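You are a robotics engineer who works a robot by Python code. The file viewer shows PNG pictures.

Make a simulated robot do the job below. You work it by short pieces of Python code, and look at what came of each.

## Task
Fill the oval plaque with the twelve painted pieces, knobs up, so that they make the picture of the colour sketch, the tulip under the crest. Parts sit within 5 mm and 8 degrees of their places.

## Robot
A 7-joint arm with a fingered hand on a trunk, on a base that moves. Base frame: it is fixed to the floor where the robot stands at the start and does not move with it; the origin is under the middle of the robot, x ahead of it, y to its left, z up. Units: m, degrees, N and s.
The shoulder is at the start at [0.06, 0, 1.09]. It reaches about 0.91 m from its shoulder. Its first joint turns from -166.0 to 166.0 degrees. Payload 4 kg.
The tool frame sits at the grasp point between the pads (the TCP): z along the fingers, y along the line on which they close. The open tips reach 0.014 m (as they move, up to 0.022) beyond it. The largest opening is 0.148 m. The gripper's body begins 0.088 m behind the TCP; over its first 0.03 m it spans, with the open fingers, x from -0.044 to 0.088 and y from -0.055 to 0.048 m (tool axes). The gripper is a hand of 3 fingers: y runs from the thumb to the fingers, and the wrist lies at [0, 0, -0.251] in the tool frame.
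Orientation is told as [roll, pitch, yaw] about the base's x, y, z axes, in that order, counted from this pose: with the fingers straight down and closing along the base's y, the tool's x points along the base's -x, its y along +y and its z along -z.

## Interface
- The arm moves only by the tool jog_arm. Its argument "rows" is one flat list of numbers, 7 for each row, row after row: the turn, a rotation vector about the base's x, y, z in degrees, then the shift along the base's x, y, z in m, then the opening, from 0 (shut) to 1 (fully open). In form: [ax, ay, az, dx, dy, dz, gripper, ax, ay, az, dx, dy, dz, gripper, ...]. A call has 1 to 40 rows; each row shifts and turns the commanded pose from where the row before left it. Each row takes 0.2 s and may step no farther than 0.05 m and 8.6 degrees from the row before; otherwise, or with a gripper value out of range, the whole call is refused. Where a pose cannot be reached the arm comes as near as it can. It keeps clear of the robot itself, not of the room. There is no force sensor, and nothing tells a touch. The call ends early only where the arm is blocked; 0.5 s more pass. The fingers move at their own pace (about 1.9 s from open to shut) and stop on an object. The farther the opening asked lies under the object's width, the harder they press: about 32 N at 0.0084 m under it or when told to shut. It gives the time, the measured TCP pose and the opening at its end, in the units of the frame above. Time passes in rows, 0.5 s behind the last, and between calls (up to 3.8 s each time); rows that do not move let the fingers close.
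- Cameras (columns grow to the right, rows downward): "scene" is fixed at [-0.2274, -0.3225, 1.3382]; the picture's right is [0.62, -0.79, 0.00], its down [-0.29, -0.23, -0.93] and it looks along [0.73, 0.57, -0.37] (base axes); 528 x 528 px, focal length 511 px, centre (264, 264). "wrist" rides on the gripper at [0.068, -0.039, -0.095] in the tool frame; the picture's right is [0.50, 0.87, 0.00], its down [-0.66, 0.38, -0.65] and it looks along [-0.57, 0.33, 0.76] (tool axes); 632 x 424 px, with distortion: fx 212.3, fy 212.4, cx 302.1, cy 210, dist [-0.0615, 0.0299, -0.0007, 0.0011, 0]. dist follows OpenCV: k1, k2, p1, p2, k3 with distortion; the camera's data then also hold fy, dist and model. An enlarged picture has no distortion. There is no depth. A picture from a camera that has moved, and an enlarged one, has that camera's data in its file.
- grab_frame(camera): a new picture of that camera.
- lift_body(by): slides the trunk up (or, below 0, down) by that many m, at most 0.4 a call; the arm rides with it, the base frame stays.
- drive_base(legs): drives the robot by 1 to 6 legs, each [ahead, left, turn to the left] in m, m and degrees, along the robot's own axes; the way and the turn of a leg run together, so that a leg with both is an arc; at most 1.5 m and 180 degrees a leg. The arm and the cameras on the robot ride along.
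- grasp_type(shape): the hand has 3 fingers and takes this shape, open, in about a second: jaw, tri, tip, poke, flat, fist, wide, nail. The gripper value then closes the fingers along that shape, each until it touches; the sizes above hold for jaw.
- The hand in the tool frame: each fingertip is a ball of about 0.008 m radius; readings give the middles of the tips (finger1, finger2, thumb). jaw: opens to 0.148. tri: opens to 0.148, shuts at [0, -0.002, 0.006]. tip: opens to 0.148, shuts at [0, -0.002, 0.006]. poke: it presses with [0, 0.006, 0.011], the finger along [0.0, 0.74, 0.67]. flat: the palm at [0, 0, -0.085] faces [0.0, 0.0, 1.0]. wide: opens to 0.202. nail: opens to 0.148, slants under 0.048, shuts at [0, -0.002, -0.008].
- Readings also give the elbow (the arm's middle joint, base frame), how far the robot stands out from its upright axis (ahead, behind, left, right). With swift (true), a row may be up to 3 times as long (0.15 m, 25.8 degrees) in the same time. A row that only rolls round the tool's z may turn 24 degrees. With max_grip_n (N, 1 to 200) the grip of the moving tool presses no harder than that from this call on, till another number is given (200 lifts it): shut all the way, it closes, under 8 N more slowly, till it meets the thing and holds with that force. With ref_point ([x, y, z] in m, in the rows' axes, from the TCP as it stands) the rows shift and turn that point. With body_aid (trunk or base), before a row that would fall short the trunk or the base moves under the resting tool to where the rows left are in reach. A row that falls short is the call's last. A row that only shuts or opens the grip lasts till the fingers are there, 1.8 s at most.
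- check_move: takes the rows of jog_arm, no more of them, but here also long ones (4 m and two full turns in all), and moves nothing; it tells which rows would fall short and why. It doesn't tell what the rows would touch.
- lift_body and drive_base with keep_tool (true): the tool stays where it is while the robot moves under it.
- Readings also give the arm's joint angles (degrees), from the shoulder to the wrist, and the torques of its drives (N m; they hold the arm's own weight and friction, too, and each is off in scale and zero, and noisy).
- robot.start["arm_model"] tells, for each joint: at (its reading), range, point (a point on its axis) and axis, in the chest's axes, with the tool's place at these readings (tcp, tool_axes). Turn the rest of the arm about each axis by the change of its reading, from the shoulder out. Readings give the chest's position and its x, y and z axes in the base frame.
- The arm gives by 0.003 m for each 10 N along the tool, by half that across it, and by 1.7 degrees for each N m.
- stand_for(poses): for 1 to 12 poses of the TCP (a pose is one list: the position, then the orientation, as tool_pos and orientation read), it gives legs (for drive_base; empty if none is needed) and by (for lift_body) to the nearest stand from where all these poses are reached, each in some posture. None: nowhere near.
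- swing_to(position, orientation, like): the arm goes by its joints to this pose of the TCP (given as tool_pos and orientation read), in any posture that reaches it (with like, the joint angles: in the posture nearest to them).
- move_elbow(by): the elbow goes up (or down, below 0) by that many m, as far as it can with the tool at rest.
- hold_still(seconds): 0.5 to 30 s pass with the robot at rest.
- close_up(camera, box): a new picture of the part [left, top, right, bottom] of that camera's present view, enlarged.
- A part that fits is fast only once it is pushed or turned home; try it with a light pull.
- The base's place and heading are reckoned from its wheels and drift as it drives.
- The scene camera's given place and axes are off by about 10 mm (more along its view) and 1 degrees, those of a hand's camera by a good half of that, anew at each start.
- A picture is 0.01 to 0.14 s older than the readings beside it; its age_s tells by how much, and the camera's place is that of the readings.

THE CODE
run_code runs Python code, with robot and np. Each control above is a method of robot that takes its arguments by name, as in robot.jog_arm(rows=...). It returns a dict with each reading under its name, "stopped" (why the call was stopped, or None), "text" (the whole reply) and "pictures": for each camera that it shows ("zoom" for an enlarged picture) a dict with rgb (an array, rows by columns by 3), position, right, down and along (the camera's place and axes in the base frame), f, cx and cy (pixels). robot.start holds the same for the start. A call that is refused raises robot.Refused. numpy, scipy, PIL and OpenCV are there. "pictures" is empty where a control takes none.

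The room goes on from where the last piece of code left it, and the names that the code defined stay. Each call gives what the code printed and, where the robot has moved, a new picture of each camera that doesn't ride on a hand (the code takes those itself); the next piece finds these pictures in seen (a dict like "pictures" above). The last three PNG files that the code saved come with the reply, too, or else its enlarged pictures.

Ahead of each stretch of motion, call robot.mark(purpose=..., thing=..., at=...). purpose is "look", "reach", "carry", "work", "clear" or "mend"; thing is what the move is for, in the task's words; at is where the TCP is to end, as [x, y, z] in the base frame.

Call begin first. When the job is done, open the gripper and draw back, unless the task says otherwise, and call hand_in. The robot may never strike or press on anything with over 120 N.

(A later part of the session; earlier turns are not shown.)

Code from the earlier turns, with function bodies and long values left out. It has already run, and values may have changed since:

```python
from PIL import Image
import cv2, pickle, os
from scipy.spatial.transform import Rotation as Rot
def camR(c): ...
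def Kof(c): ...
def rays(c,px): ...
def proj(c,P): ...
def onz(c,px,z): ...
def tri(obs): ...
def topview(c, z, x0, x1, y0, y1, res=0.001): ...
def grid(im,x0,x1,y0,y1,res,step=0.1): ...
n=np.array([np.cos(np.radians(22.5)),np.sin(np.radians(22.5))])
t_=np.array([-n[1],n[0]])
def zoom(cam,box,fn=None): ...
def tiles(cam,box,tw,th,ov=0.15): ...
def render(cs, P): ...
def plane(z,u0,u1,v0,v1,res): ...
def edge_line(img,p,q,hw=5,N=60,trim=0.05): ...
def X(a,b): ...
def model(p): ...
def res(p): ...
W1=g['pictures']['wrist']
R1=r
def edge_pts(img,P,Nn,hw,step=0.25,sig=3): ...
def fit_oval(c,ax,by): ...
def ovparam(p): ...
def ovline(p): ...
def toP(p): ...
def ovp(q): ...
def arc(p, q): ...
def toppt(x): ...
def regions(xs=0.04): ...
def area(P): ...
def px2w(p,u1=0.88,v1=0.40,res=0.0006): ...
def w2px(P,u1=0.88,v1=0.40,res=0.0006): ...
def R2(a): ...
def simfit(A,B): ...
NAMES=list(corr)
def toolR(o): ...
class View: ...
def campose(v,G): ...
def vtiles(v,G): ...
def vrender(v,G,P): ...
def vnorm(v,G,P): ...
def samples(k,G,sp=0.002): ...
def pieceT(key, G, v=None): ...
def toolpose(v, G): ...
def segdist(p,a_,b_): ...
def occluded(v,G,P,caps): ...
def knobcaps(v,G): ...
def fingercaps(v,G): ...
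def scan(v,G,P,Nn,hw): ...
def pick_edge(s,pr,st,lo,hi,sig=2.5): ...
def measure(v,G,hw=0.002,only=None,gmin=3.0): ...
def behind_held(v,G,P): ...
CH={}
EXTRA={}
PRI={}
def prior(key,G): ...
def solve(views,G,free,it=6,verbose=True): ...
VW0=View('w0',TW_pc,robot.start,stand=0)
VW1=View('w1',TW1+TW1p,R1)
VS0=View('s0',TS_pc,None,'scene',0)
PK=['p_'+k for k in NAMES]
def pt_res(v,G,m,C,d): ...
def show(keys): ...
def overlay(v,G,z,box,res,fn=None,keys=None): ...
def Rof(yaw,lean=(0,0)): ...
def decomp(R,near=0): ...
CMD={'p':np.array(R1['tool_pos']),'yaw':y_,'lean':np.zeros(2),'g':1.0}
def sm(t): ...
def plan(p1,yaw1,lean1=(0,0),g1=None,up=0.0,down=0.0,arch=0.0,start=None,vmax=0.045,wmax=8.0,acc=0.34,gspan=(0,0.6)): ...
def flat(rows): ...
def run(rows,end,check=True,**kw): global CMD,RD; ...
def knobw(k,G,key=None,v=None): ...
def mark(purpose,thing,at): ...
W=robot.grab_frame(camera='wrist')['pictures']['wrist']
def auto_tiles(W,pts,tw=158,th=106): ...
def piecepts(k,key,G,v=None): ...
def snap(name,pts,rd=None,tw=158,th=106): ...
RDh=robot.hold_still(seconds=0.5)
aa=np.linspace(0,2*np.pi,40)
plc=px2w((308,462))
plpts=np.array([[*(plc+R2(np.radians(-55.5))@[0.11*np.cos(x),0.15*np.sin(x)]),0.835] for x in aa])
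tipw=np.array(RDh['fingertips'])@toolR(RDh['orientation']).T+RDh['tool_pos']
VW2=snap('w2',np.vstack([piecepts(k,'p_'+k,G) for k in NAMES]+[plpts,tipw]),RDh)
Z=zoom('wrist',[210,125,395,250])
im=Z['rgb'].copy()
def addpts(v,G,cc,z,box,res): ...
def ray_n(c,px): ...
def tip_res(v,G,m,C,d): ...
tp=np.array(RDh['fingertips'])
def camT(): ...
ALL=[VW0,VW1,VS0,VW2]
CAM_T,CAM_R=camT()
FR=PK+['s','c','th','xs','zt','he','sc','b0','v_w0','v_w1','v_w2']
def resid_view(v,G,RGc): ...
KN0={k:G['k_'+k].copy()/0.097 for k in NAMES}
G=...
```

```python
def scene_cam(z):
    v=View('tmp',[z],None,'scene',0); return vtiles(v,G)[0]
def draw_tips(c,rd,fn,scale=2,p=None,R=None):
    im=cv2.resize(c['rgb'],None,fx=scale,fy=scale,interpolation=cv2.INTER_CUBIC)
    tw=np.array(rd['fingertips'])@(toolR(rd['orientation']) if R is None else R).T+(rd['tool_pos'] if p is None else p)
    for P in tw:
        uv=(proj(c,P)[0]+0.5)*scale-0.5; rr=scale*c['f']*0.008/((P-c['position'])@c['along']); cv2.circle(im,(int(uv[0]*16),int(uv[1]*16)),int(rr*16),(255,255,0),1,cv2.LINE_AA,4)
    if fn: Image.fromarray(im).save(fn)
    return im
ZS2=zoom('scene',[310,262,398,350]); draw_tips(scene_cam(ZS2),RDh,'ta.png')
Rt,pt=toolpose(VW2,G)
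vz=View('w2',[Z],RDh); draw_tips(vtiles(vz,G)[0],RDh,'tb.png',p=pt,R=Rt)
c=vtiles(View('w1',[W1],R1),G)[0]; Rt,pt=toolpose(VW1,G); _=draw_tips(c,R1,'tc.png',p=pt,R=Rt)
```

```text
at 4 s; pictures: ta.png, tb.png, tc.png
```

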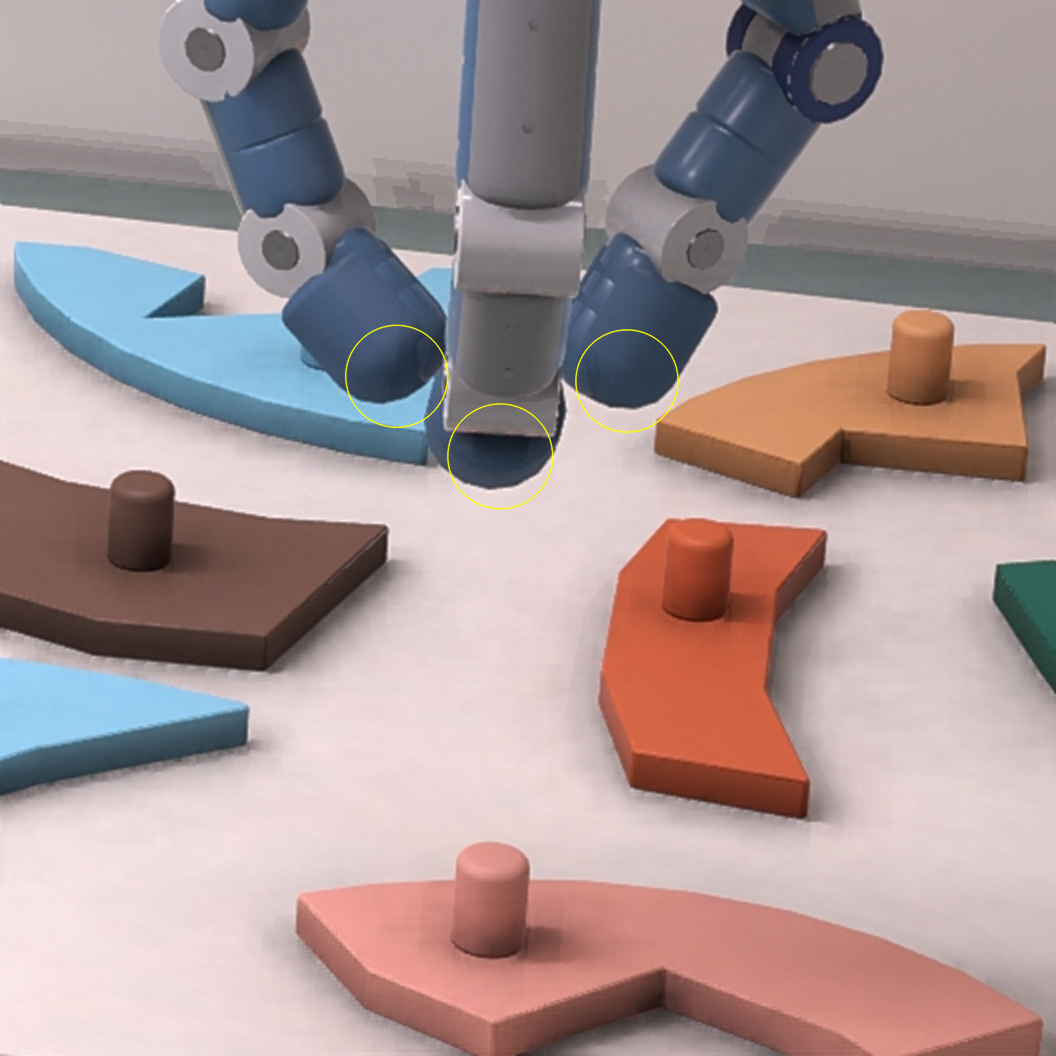

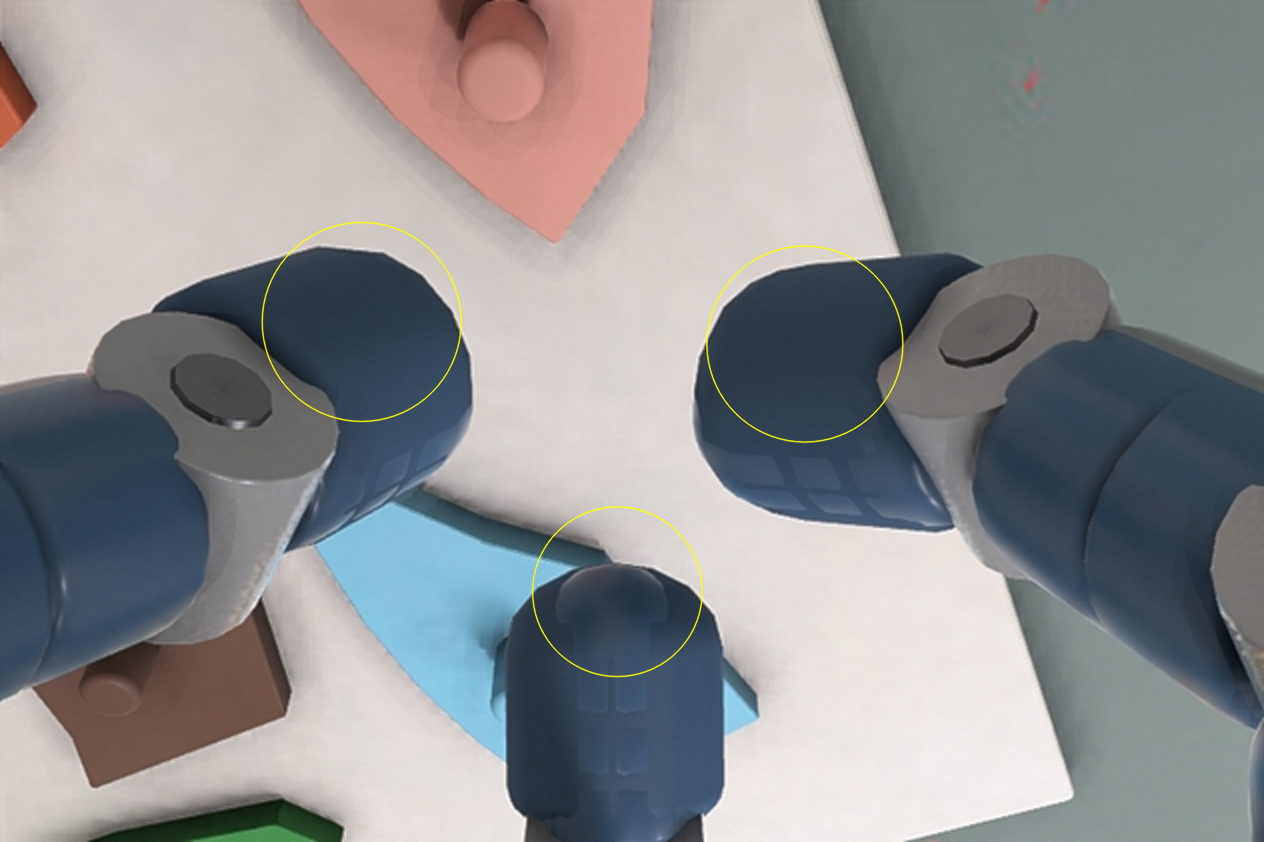

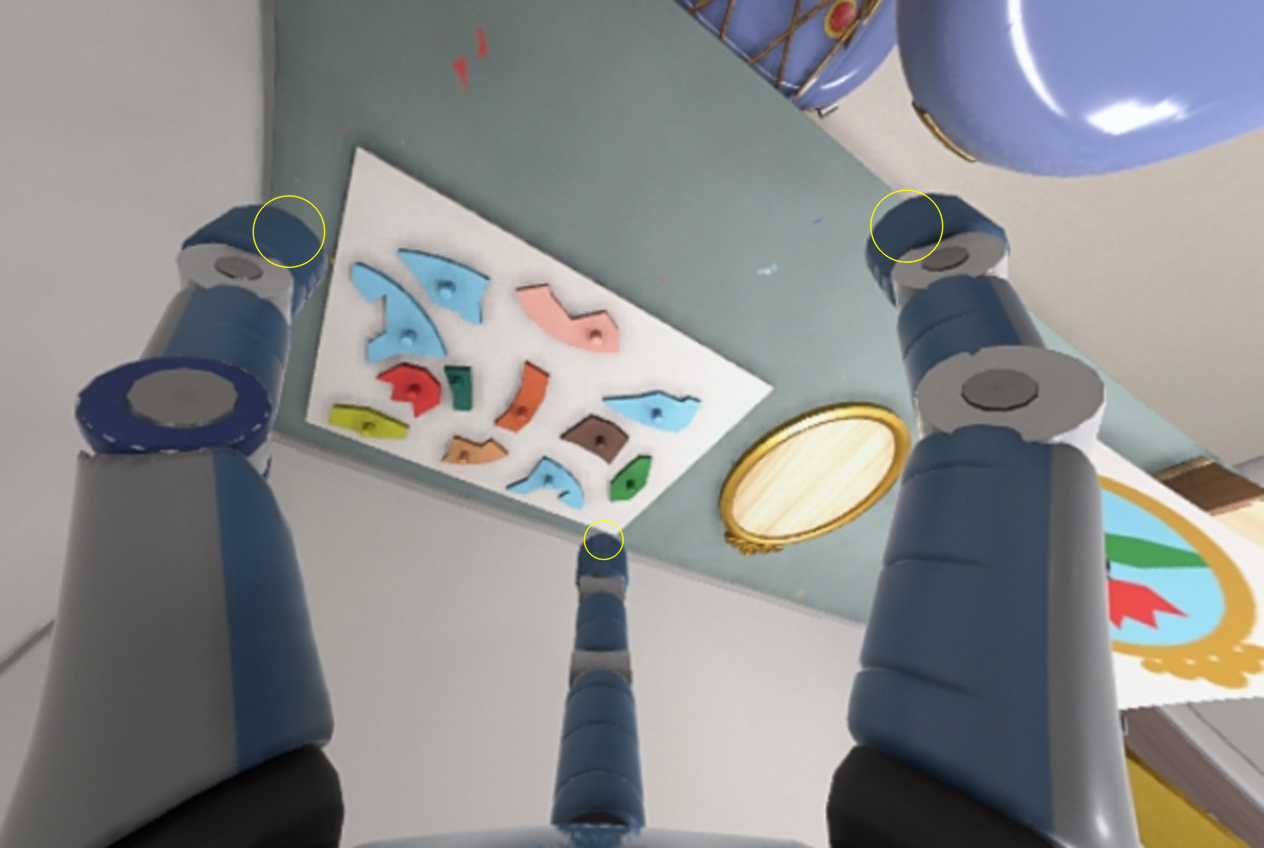

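```python
def stip_res(v,G,m,C,d):
    Rt,pt=toolpose(VW2,G); P=pt+m['pt']@Rt.T; x=vnorm(v,G,P); return ((x-m['xy'])*1.0/0.0003).ravel()
EXTRA['stip']=stip_res
tw_=tp@toolR(RDh['orientation']).T+RDh['tool_pos']; print(proj(scene_cam(ZS2),tw_)*2)
obs=np.array([(493,435),(390,352),(622,356)])/2
VS0.M=[m for m in VS0.M if m['type']!='stip']+[dict(type='stip',pt=tp,xy=np.array([ray_n(ZS2,o) for o in obs]))]
def tipy_res(v,G,m,C,d):
    Rt,pt=toolpose(v,G); P=pt+Rt@m['pt']; D=d[0]/np.linalg.norm(d[0]); x=vnorm(v,G,P[None])[0]
    return np.array([(np.sign(x[1]-m['xy'][0,1])*np.linalg.norm(np.cross(P-C,D))-0.008)/0.0003])
EXTRA['tipy']=tipy_res
VW2.M.append(dict(type='tipy',pt=tp[1],xy=ray_n(Z,(615.5/2,565/2))[None]))
for m in VW2.M:
    if m['type'] in('tipy',): m['norob']=True
# no down-weighting for these few hand-picked constraints: take them in steps
_t,_s=tipy_res,stip_res
for f_ in (0.1,0.3,1.0):
    EXTRA['tipy']=lambda *a,f_=f_:_t(*a)*f_; EXTRA['stip']=lambda *a,f_=f_:_s(*a)*f_
    PW=3*f_; G,sd=solve(ALL,G,FR,it=5,verbose=False)
PW=3.0
show(['s','c','th','zt','he','sc','b0','v_w0','v_w1','v_w2'])
for v in (VS0,VW2):
    C,Rc=campose(v,G)
    for m in v.M:
        if m['type'] in('stip','tipy','tip'): print(m['type'],EXTRA[m['type']](v,G,m,C,np.c_[m['xy'],np.ones(len(m['xy']))]@Rc).round(1))
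# knob positions from silhouettes/base edges
G['kn']=np.array([0.0058,0.0165])
def knobcrop(v,G,k,res=0.0001,h=0.02):
    R,t=pieceT(v.state[k],G,v); b=R@np.r_[G['k_'+k],0]+t; C,_=campose(v,G)
    ex=np.cross(b-C,[0,0,1.]); ex/=np.linalg.norm(ex); ey=np.cross(ex,b-C); ey/=np.linalg.norm(ey)
    X_,Y_=np.meshgrid(np.arange(-0.012,0.012,res),np.arange(0.022,-0.008,-res)); im=vrender(v,G,b+X_[...,None]*ex+Y_[...,None]*ey)
    a_=np.linspace(0,2*np.pi,30); nn=np.cross(ex,ey)
    for hh in (0,G['kn'][1]):
        P=b+np.c_[G['kn'][0]*np.cos(a_),G['kn'][0]*np.sin(a_),np.full(30,hh)]@R.T; Q=C+(P-C)*(((b-C)@nn)/((P-C)@nn))[:,None]-b
        for q in Q: cv2.circle(im,(int((q@ex+0.012)/res*16),int((0.022-q@ey)/res*16)),16,(255,255,255),-1,cv2.LINE_AA,4)
    return im
def knob_res(v,G,m,C,d):
    R,t=pieceT(m['key'],G,v); c=(C-t)@R; d=d@R; q=(c+d*((0-c[2])/d[:,2])[:,None])[:,:2]
    return (np.linalg.norm(q-G['k_'+m['k']],axis=1)-G['kn'][0])/m['sig']
EXTRA['knob']=knob_res
def measure_knobs(v,G,hw):
    v.M=[m for m in v.M if m['type']!='knob']; C,_=campose(v,G); caps=fingercaps(v,G)
    for k,key in v.state.items():
        R,t=pieceT(key,G,v); b=R@np.r_[G['k_'+k],0]+t; a0=np.arctan2(*(C-b)[1::-1]); a_=a0+np.radians(np.linspace(-85,85,18))
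        Nn=np.c_[np.cos(a_),np.sin(a_),0*a_]; P=b+Nn*G['kn'][0]
        s,pr,st=scan(v,G,P,Nn,hw); e,g,ok,i=pick_edge(s,pr,st,np.full(18,-hw),np.full(18,hw)); ok&=(g>2)&~occluded(v,G,P,caps)
        if ok.sum()>5: v.M.append(dict(type='knob',k=k,key=key,xy=vnorm(v,G,(P+e[:,None]*Nn)[ok]),sig=np.hypot(0.0002,st*1.5)))
KK=['k_'+k for k in NAMES]
for k in KK: PRI[k]=(G[k].copy(),np.array([0.01,0.01]))
PRI['kn']=(G['kn'].copy(),np.array([0.003,1e-5]))
for hw in (0.003,0.002,0.001):
    for v in ALL: measure_knobs(v,G,hw)
    G,sd=solve(ALL,G,KK+['kn'])
show(['kn'])
Image.fromarray(np.vstack([np.hstack([knobcrop(v,G,k) for k in NAMES[i:i+6]]) for v in (VS0,VW1) for i in (0,6)])).save('ta.png')
```

```text
[[499.25258604 455.38603987]
 [395.80202156 375.35976667]
 [626.02094412 380.02689663]]
s [0.10048] +- [0.00037]
c [0.00087] +- [4.e-05]
th [0.00737] +- [5.e-05]
zt [0.81735] +- [0.00081]
he [-0.00295  0.00807 -0.0108   0.00272  0.00224  0.00488] +- [0.00144 0.00307 0.00369 0.00044 0.00071 0.00123]
sc [ 0.00227 -0.01231 -0.00218 -0.00493  0.00566  0.00741] +- [0.00056 0.00421 0.00182 0.00382 0.00086 0.0033 ]
b0 [ 4.00e-05 -1.36e-03  2.72e-03] +- [0.00118 0.00143 0.00216]
v_w0 [-3.10e-04  1.56e-03  1.55e-03 -1.00e-05 -3.60e-04  4.10e-04] +- [0.00121 0.00144 0.0015  0.0005  0.00046 0.00045]
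v_w1 [-1.05e-03 -1.02e-03 -1.40e-04 -4.30e-04 -9.00e-05 -4.70e-04] +- [0.00114 0.00126 0.00119 0.00045 0.0004  0.00043]
v_w2 [ 1.34e-03  3.40e-04 -1.70e-03  7.00e-05  5.20e-04  1.00e-04] +- [0.00135 0.00138 0.00125 0.00048 0.00041 0.00049]
stip [ 1.4 -1.5  0.8  0.6 -0.4  0.7]
tip [2.4]
tip [0.6]
tipy [-7.7]
w0 1912 med 0.5 out 0.01 | w1 1826 med 0.68 out 0.02 | s0 1967 med 0.6 out 0.02 | w2 691 med 0.7 out 0.05 | 
w0 1912 med 0.5 out 0.0 | w1 1825 med 0.68 out 0.02 | s0 1969 med 0.6 out 0.02 | w2 689 med 0.71 out 0.05 | 
w0 1907 med 0.5 out 0.0 | w1 1814 med 0.66 out 0.01 | s0 1966 med 0.59 out 0.02 | w2 683 med 0.69 out 0.04 | 
kn [0.00586 0.0165 ] +- [1.e-04 1.e-05]
at 4 s; pictures: ta.png
```

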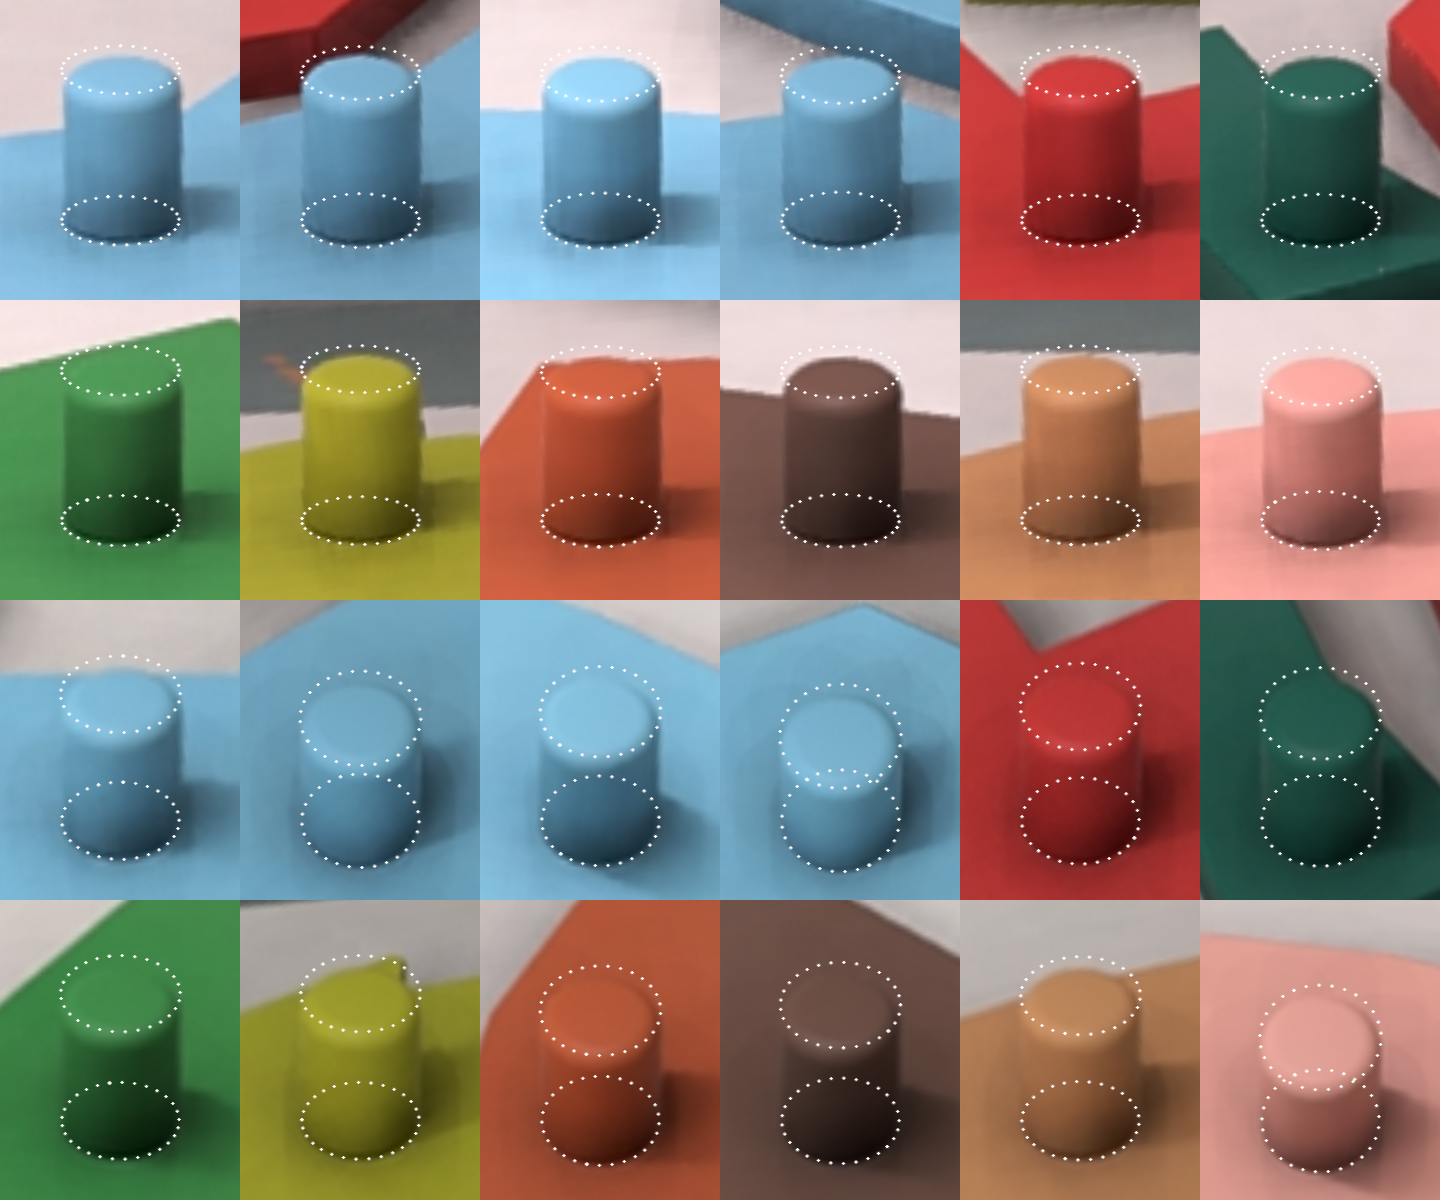

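```python
G['kn'][1]=0.016; PRI['kn']=(G['kn'].copy(),np.array([0.003,1e-5]))
Image.fromarray(vrender(VW1,G,plane(0.812,0.44,0.82,0.10,0.40,0.0003))).save('ta.png')
Image.fromarray(vrender(VW2,G,plane(0.812,0.44,0.82,0.10,0.40,0.0003))).save('tb.png')
Zp=zoom('wrist',[265,245,420,345]); Image.fromarray(cv2.resize(Zp['rgb'],None,fx=2,fy=2,interpolation=cv2.INTER_CUBIC)).save('tc.png')
for k in NAMES:
    p=knobw(k,G); print(k,p.round(4),(p[:2]@n).round(3),(p[:2]@t_).round(3),'reach',np.linalg.norm(p[:2]-np.array([0.0824+0.055,-0.0434+0.0242])).round(3),'knob in puzzle',G['k_'+k].round(4),np.degrees(G['p_'+k][2]).round(1))
```

```text
UL [0.7566 0.2171 0.8173] 0.782 -0.089 reach 0.663 knob in puzzle [-0.0532  0.0745] 40.9
UR [ 0.7252 -0.0311  0.8173] 0.658 -0.306 reach 0.588 knob in puzzle [0.0585 0.0646] 129.7
LL [0.5801 0.2062 0.8173] 0.615 -0.031 reach 0.497 knob in puzzle [-0.0739 -0.0204] -158.1
LR [ 0.6542 -0.0403  0.8173] 0.589 -0.288 reach 0.517 knob in puzzle [ 0.073  -0.0264] -139.4
red [0.7774 0.0139 0.8173] 0.724 -0.285 reach 0.641 knob in puzzle [0.0028 0.0707] -97.6
stem [0.7298 0.0361 0.8173] 0.688 -0.246 reach 0.595 knob in puzzle [-0.0013 -0.    ] -39.5
green [0.6742 0.2901 0.8173] 0.734 0.01 reach 0.619 knob in puzzle [-0.051   0.0239] 68.7
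yellow [0.8701 0.0152 0.8173] 0.81 -0.319 reach 0.734 knob in puzzle [0.0562 0.0165] 101.7
orange [0.7037 0.1108 0.8173] 0.693 -0.167 reach 0.581 knob in puzzle [-0.0106 -0.0289] -157.1
brown [0.6588 0.2013 0.8173] 0.686 -0.066 reach 0.566 knob in puzzle [ 0.0001 -0.0702] -75.0
tan [0.8135 0.1183 0.8173] 0.797 -0.202 reach 0.69 knob in puzzle [-0.0519 -0.0832] -166.5
pink [0.5746 0.083  0.8173] 0.563 -0.143 reach 0.449 knob in puzzle [ 0.0555 -0.0771] 77.2
at 4 s; pictures: ta.png, tb.png, tc.png
```

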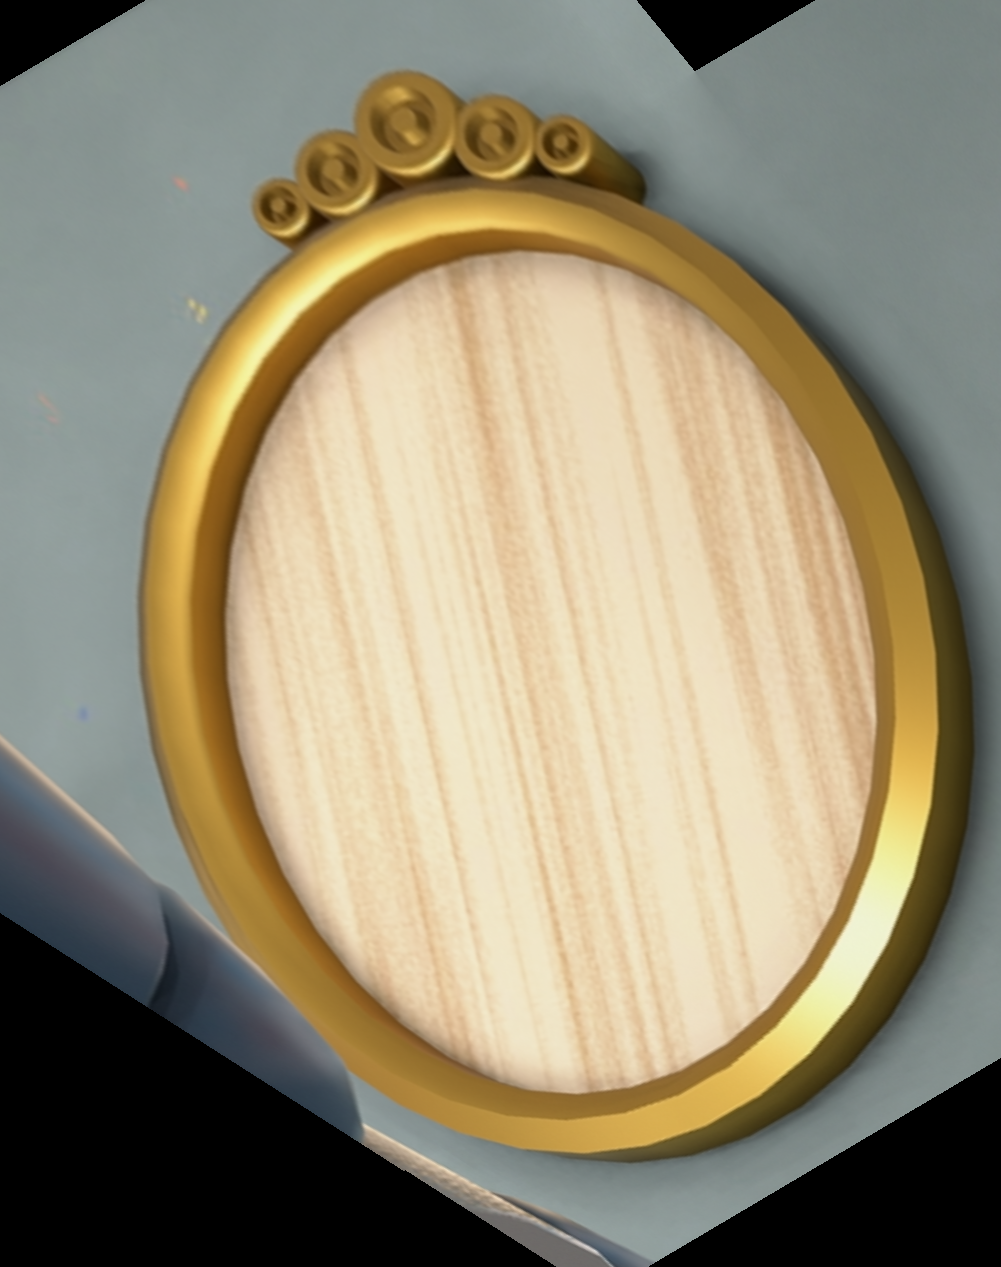

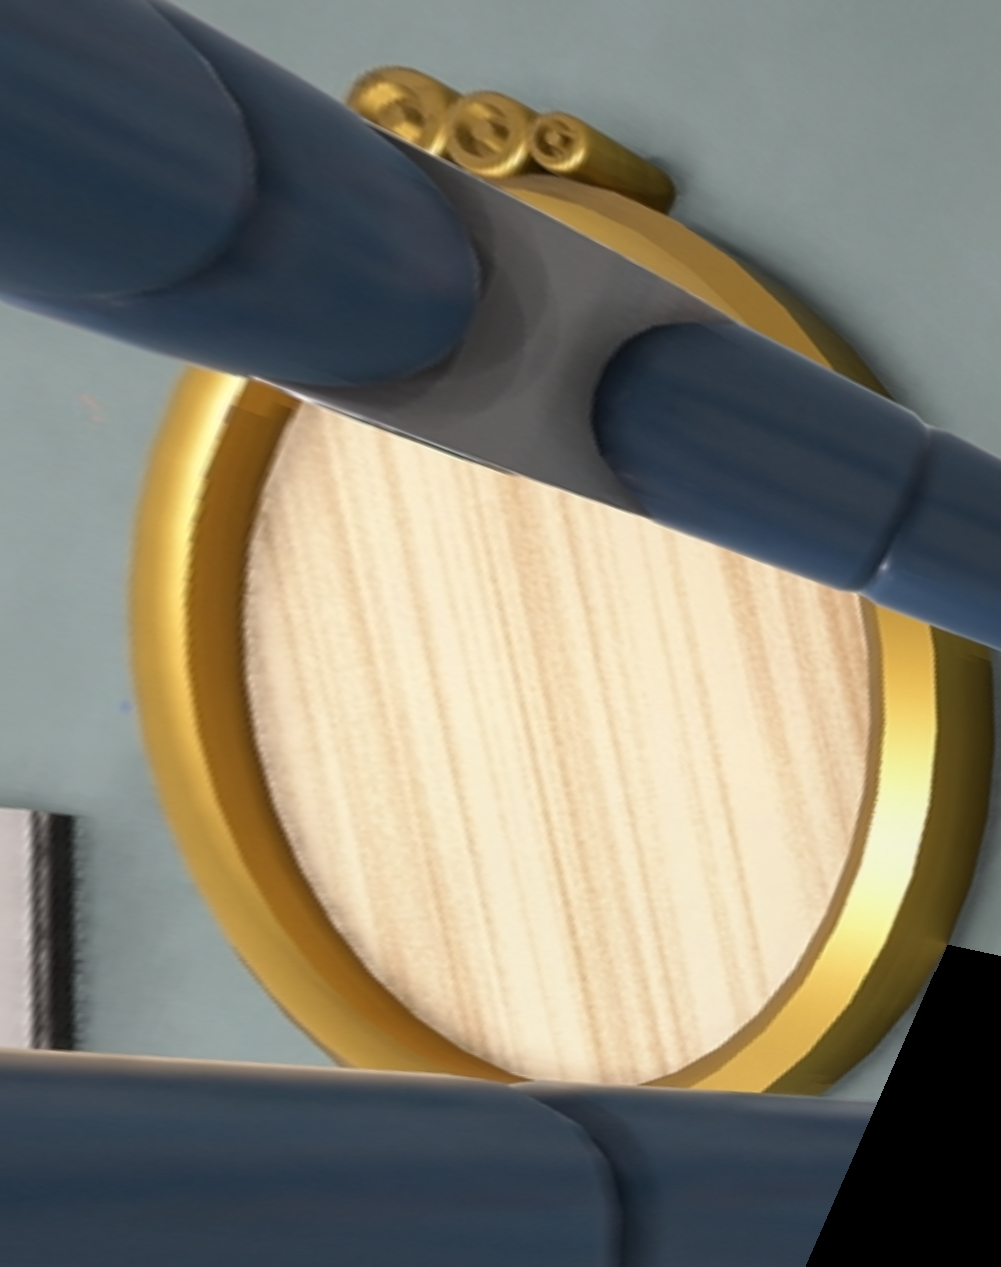

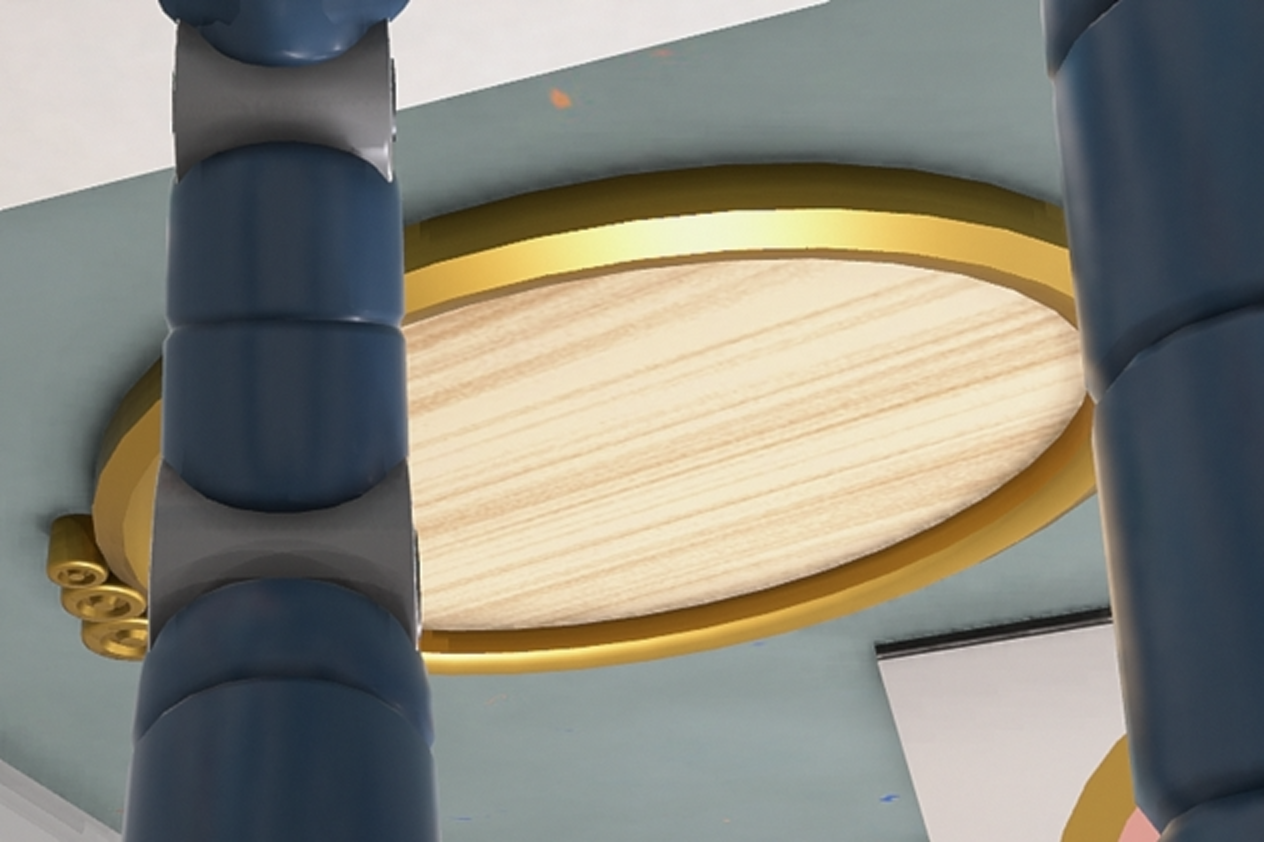

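```python
def rimpoly(G):
    a_=np.arange(40)*np.pi/20; return np.c_[(G['s'][0]+G['rim'][0])*np.cos(a_),(G['s'][0]*1.3+G['rim'][1])*np.sin(a_)]
def rim_res(v,G,m,C,d):
    z=G['zf'][0]+G['rim'][2]*m['up']; q=(C+d*((z-C[2])/d[:,2])[:,None])[:,:2]; q=(q-G['pl'][:2])@R2(G['pl'][2])
    Q=rimpoly(G); E=np.roll(Q,-1,0)-Q; No=np.c_[E[:,1],-E[:,0]]/np.linalg.norm(E,axis=1)[:,None]
    return np.sum((q-Q[m['i']])*No[m['i']],1)/m['sig']*0.1/G['s'][0]
EXTRA['rim']=rim_res
def measure_rim(v,G,hw):
    v.M=[m for m in v.M if m['type']!='rim']; C,Rc=campose(v,G); Q=rimpoly(G); E=np.roll(Q,-1,0)-Q; No=np.c_[E[:,1],-E[:,0]]/np.linalg.norm(E,axis=1)[:,None]
    I=np.repeat(np.arange(40),6); q=Q[I]+E[I]*np.tile(np.linspace(0.12,0.88,6),40)[:,None]; Rp=R2(G['pl'][2])
    Nn=np.c_[No[I]@Rp.T,np.zeros(240)]; P=np.c_[q@Rp.T+G['pl'][:2],np.full(240,G['zf'][0])]
    up=(np.sum((C-P)*Nn,1)>0).astype(float); P[:,2]+=up*G['rim'][2]
    s,pr,st=scan(v,G,P,Nn,hw); e,g,ok,i=pick_edge(s,pr,st,np.full(240,-hw),np.full(240,hw)); ii=np.arange(240)
    ins=pr[ii,np.clip(i-8,0,None)]; out=pr[ii,np.clip(i+8,None,len(s)-1)]
    D=C-P; ok&=(g>4)&(D[:,2]/np.linalg.norm(D,axis=1)>0.38)&((P-C)@Rc[2]>0.02)&~occluded(v,G,P,fingercaps(v,G)+knobcaps(v,G))
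    ok&=(ins[:,0]>ins[:,2])&(ins[:,2]>0.5*ins[:,0])&(ins[:,1]>0.72*ins[:,0])&(out[:,2]<0.6*out[:,0])&(ins[:,2]>out[:,2]+20)
    if v.held: ok&=~behind_held(v,G,P)
    RGc=regions(G['xs'][0])
    for k,key in v.state.items():
        if key[0]=='q' or (key[0] in 'hf' and getattr(v,'low',False)):
            poly=(RGc[k]*G['s'][0]*1000).astype(np.float32); ok&=np.array([cv2.pointPolygonTest(poly,(float(x*1000),float(y*1000)),True)<-8 for x,y in q])
    if ok.sum()>3: v.M.append(dict(type='rim',xy=vnorm(v,G,(P+e[:,None]*Nn)[ok]),i=I[ok],up=up[ok],sig=np.hypot(0.0001,st*1.5)))
    return int(ok.sum())
G['zf']=np.array([0.811]); G['rim']=np.array([0.0003,0.0003,0.0072]); G['pl']=np.r_[px2w((565,680),0.82,0.40,0.0003),np.radians(-55.5)]
PRI['rim']=(np.array([0.0003,0.0003,0.0072]),np.array([0.002,0.002,0.003]))
VW0.tiles=VW0.tiles+[]
for hw in (0.005,0.003,0.0015):
    print([measure_rim(v,G,hw) for v in (VW1,VW2)])
    G,sd=solve(ALL,G,['pl','zf','rim'],it=10)
FR=PK+['s','c','th','xs','zt','he','sc','b0','v_w0','v_w1','v_w2','pl','zf','rim']
G,sd=solve(ALL,G,FR); show(['s','c','th','zt','he','pl','zf','rim']); print(np.degrees(G['pl'][2]))
def overlay_pl(v,G,fn,box=(0.44,0.82,0.10,0.40),res=0.0003,z=None,targets=True):
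    z=G['zf'][0]+G['th'][0] if z is None else z
    im=overlay(v,G,z,box,res); C,_=campose(v,G)
    def pp(P): Q=C+(P-C)*((z-C[2])/(P[:,2]-C[2]))[:,None]; return np.round(w2px(Q,box[1],box[3],res)*16).astype(np.int32)
    Rp=R2(G['pl'][2]); Q=rimpoly(G)@Rp.T+G['pl'][:2]
    for zz,col in ((G['zf'][0],(0,0,255)),(G['zf'][0]+G['rim'][2],(255,0,255))):
        for p in pp(np.c_[Q,np.full(40,zz)]): cv2.circle(im,tuple(int(x) for x in p),24,col,-1,cv2.LINE_AA,4)
    if targets:
        for k,Q in regions(G['xs'][0]).items():
            Q=Q*G['s'][0]@Rp.T+G['pl'][:2]; cv2.polylines(im,[pp(np.c_[Q,np.full(len(Q),z)])],True,(0,160,0),1,cv2.LINE_AA,4)
    if fn: Image.fromarray(im).save(fn)
    return im
_=overlay_pl(VW1,G,'ta.png')
SH=np.array([0.0824+0.06*0.915,-0.0434+0.06*0.4033])
for k in NAMES:
    p=R2(G['pl'][2])@G['k_'+k]+G['pl'][:2]; print(k,p.round(3),'reach',np.linalg.norm(p-SH).round(3),'az',np.degrees(np.arctan2(*(p-SH)[::-1])).round(),'dyaw',((np.degrees(G['pl'][2]-G['p_'+k][2])+180)%360-180).round(1))
AM=robot.start['arm_model']
def fk(q,rd):
    p=np.array(AM['tcp']); R=np.array(AM['tool_axes']).T
    for j in range(6,-1,-1):
        Rj=Rot.from_rotvec(np.array(AM['axis'][j])*np.radians(q[j]-AM['at'][j])).as_matrix(); o=np.array(AM['point'][j]); p=o+Rj@(p-o); R=Rj@R
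    A_=np.array(rd['chest axes']).T
    return A_@p+rd['chest position'],A_@R
print(fk(RDh['joint angles'],RDh)[0],RDh['tool_pos'],fk(R1['joint angles'],R1)[0],R1['tool_pos'])
```

```text
[98, 0]
w0 1907 med 0.5 out 0.0 | w1 1912 med 0.63 out 0.01 | s0 1966 med 0.59 out 0.02 | w2 683 med 0.69 out 0.04 | 
[115, 0]
w0 1907 med 0.5 out 0.0 | w1 1929 med 0.62 out 0.01 | s0 1966 med 0.59 out 0.02 | w2 683 med 0.69 out 0.04 | 
[116, 0]
w0 1907 med 0.5 out 0.0 | w1 1930 med 0.62 out 0.01 | s0 1966 med 0.59 out 0.02 | w2 683 med 0.69 out 0.04 | 
w0 1907 med 0.49 out 0.0 | w1 1930 med 0.61 out 0.01 | s0 1966 med 0.56 out 0.02 | w2 683 med 0.67 out 0.04 | 
s [0.10047] +- [9.e-05]
c [0.00087] +- [4.e-05]
th [0.00738] +- [5.e-05]
zt [0.81732] +- [0.00071]
he [-0.0031   0.00815 -0.01067  0.00273  0.00224  0.00492] +- [0.00138 0.00305 0.00366 0.00044 0.0007  0.00101]
pl [ 0.48259  0.45906 -0.95597] +- [0.0025  0.00847 0.02168]
zf [0.80542] +- [0.00602]
rim [0.00046 0.00017 0.00682] +- [0.00129 0.00162 0.00152]
-54.773239008006975
UL [0.513 0.545] reach 0.678 az 56.0 dyaw -95.6
UR [0.569 0.449] reach 0.637 az 47.0 dyaw 175.5
LL [0.423 0.508] reach 0.599 az 62.0 dyaw 103.3
LR [0.503 0.384] reach 0.545 az 48.0 dyaw 84.6
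red [0.542 0.498] reach 0.656 az 52.0 dyaw 42.8
stem [0.482 0.46 ] reach 0.59 az 54.0 dyaw -15.3
green [0.473 0.514] reach 0.63 az 58.0 dyaw -123.5
yellow [0.528 0.423] reach 0.59 az 48.0 dyaw -156.5
orange [0.453 0.451] reach 0.566 az 56.0 dyaw 102.3
brown [0.425 0.418] reach 0.524 az 57.0 dyaw 20.2
tan [0.385 0.453] reach 0.534 az 62.0 dyaw 111.8
pink [0.452 0.369] reach 0.5 az 51.0 dyaw -132.0
[0.55779812 0.08108405 0.92956906] [0.5577, 0.081, 0.9295] [ 0.48392548 -0.02752749  1.10666972] [0.4849, -0.0268, 1.1073]
at 4 s; pictures: ta.png
```

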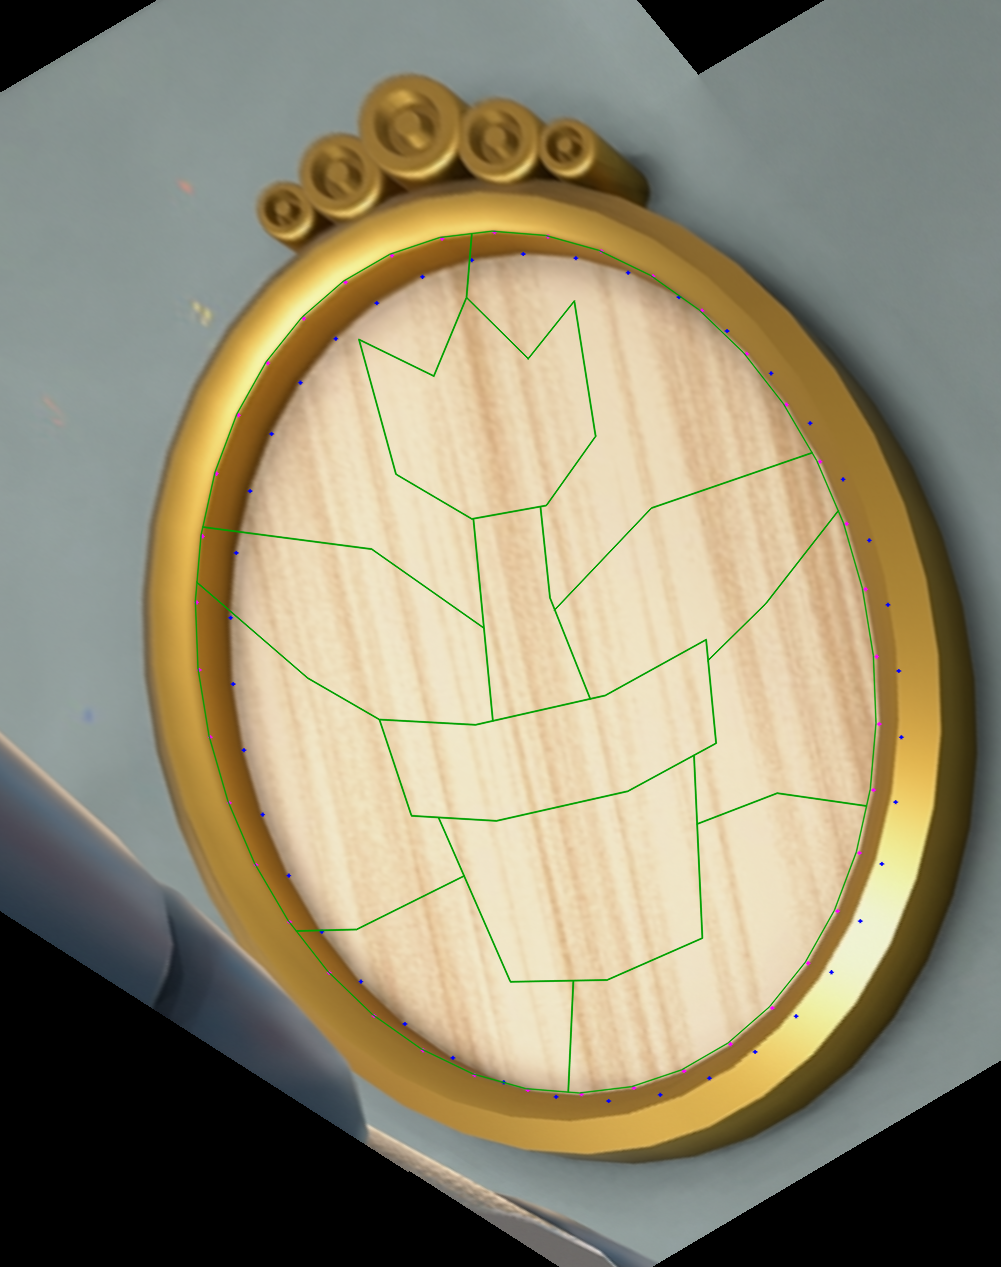

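```python
KOFF=np.array([0,-0.002])
kp=knobw('pink',G); tg=np.r_[kp[:2]-R2(np.radians(60))@KOFF,G['zt'][0]+0.0142]
mark('reach','pink painted piece',tg)
rows,end=plan(tg,60,down=0.035,arch=0.02); run(rows,end)
def handpts():
    return np.array(RD['fingertips'])@toolR(RD['orientation']).T+RD['tool_pos']
STATE={k:'p_'+k for k in NAMES}
VW3=snap('w3',np.vstack([piecepts(k,'p_'+k,G) for k in ('pink','orange','LL','brown','stem','green')]+[handpts()])); VW3.state=dict(STATE)
Image.fromarray(VW3.W['rgb']).save('w1.png')
_=overlay(VW3,G,G['zt'][0],(0.50,0.78,-0.28,0.06),0.0003,'ta.png')
ZS3=zoom('scene',[310,285,398,373]); _=draw_tips(scene_cam(ZS3),RD,'tb.png')
```

```text
t 5.9 rows 6 stopped None pos [0.5719, 0.0828, 0.8328] err mm [-1.  -1.2  1.3] yaw 59.8 dyaw -0.2 dlean [0.19 0.12] grip 0.0285 J [13.2, 38.4, 3.2, 107.9, -3.3, 33.8, -134.1]
   tips [[0.0189, 0.0117, 0.0055], [-0.0187, 0.011, 0.0059], [-0.0003, -0.0232, 0.0061]] chest [0.0824, -0.0433, 1.0895]
at 6 s; pictures: scene, w1.png, ta.png, tb.png
```

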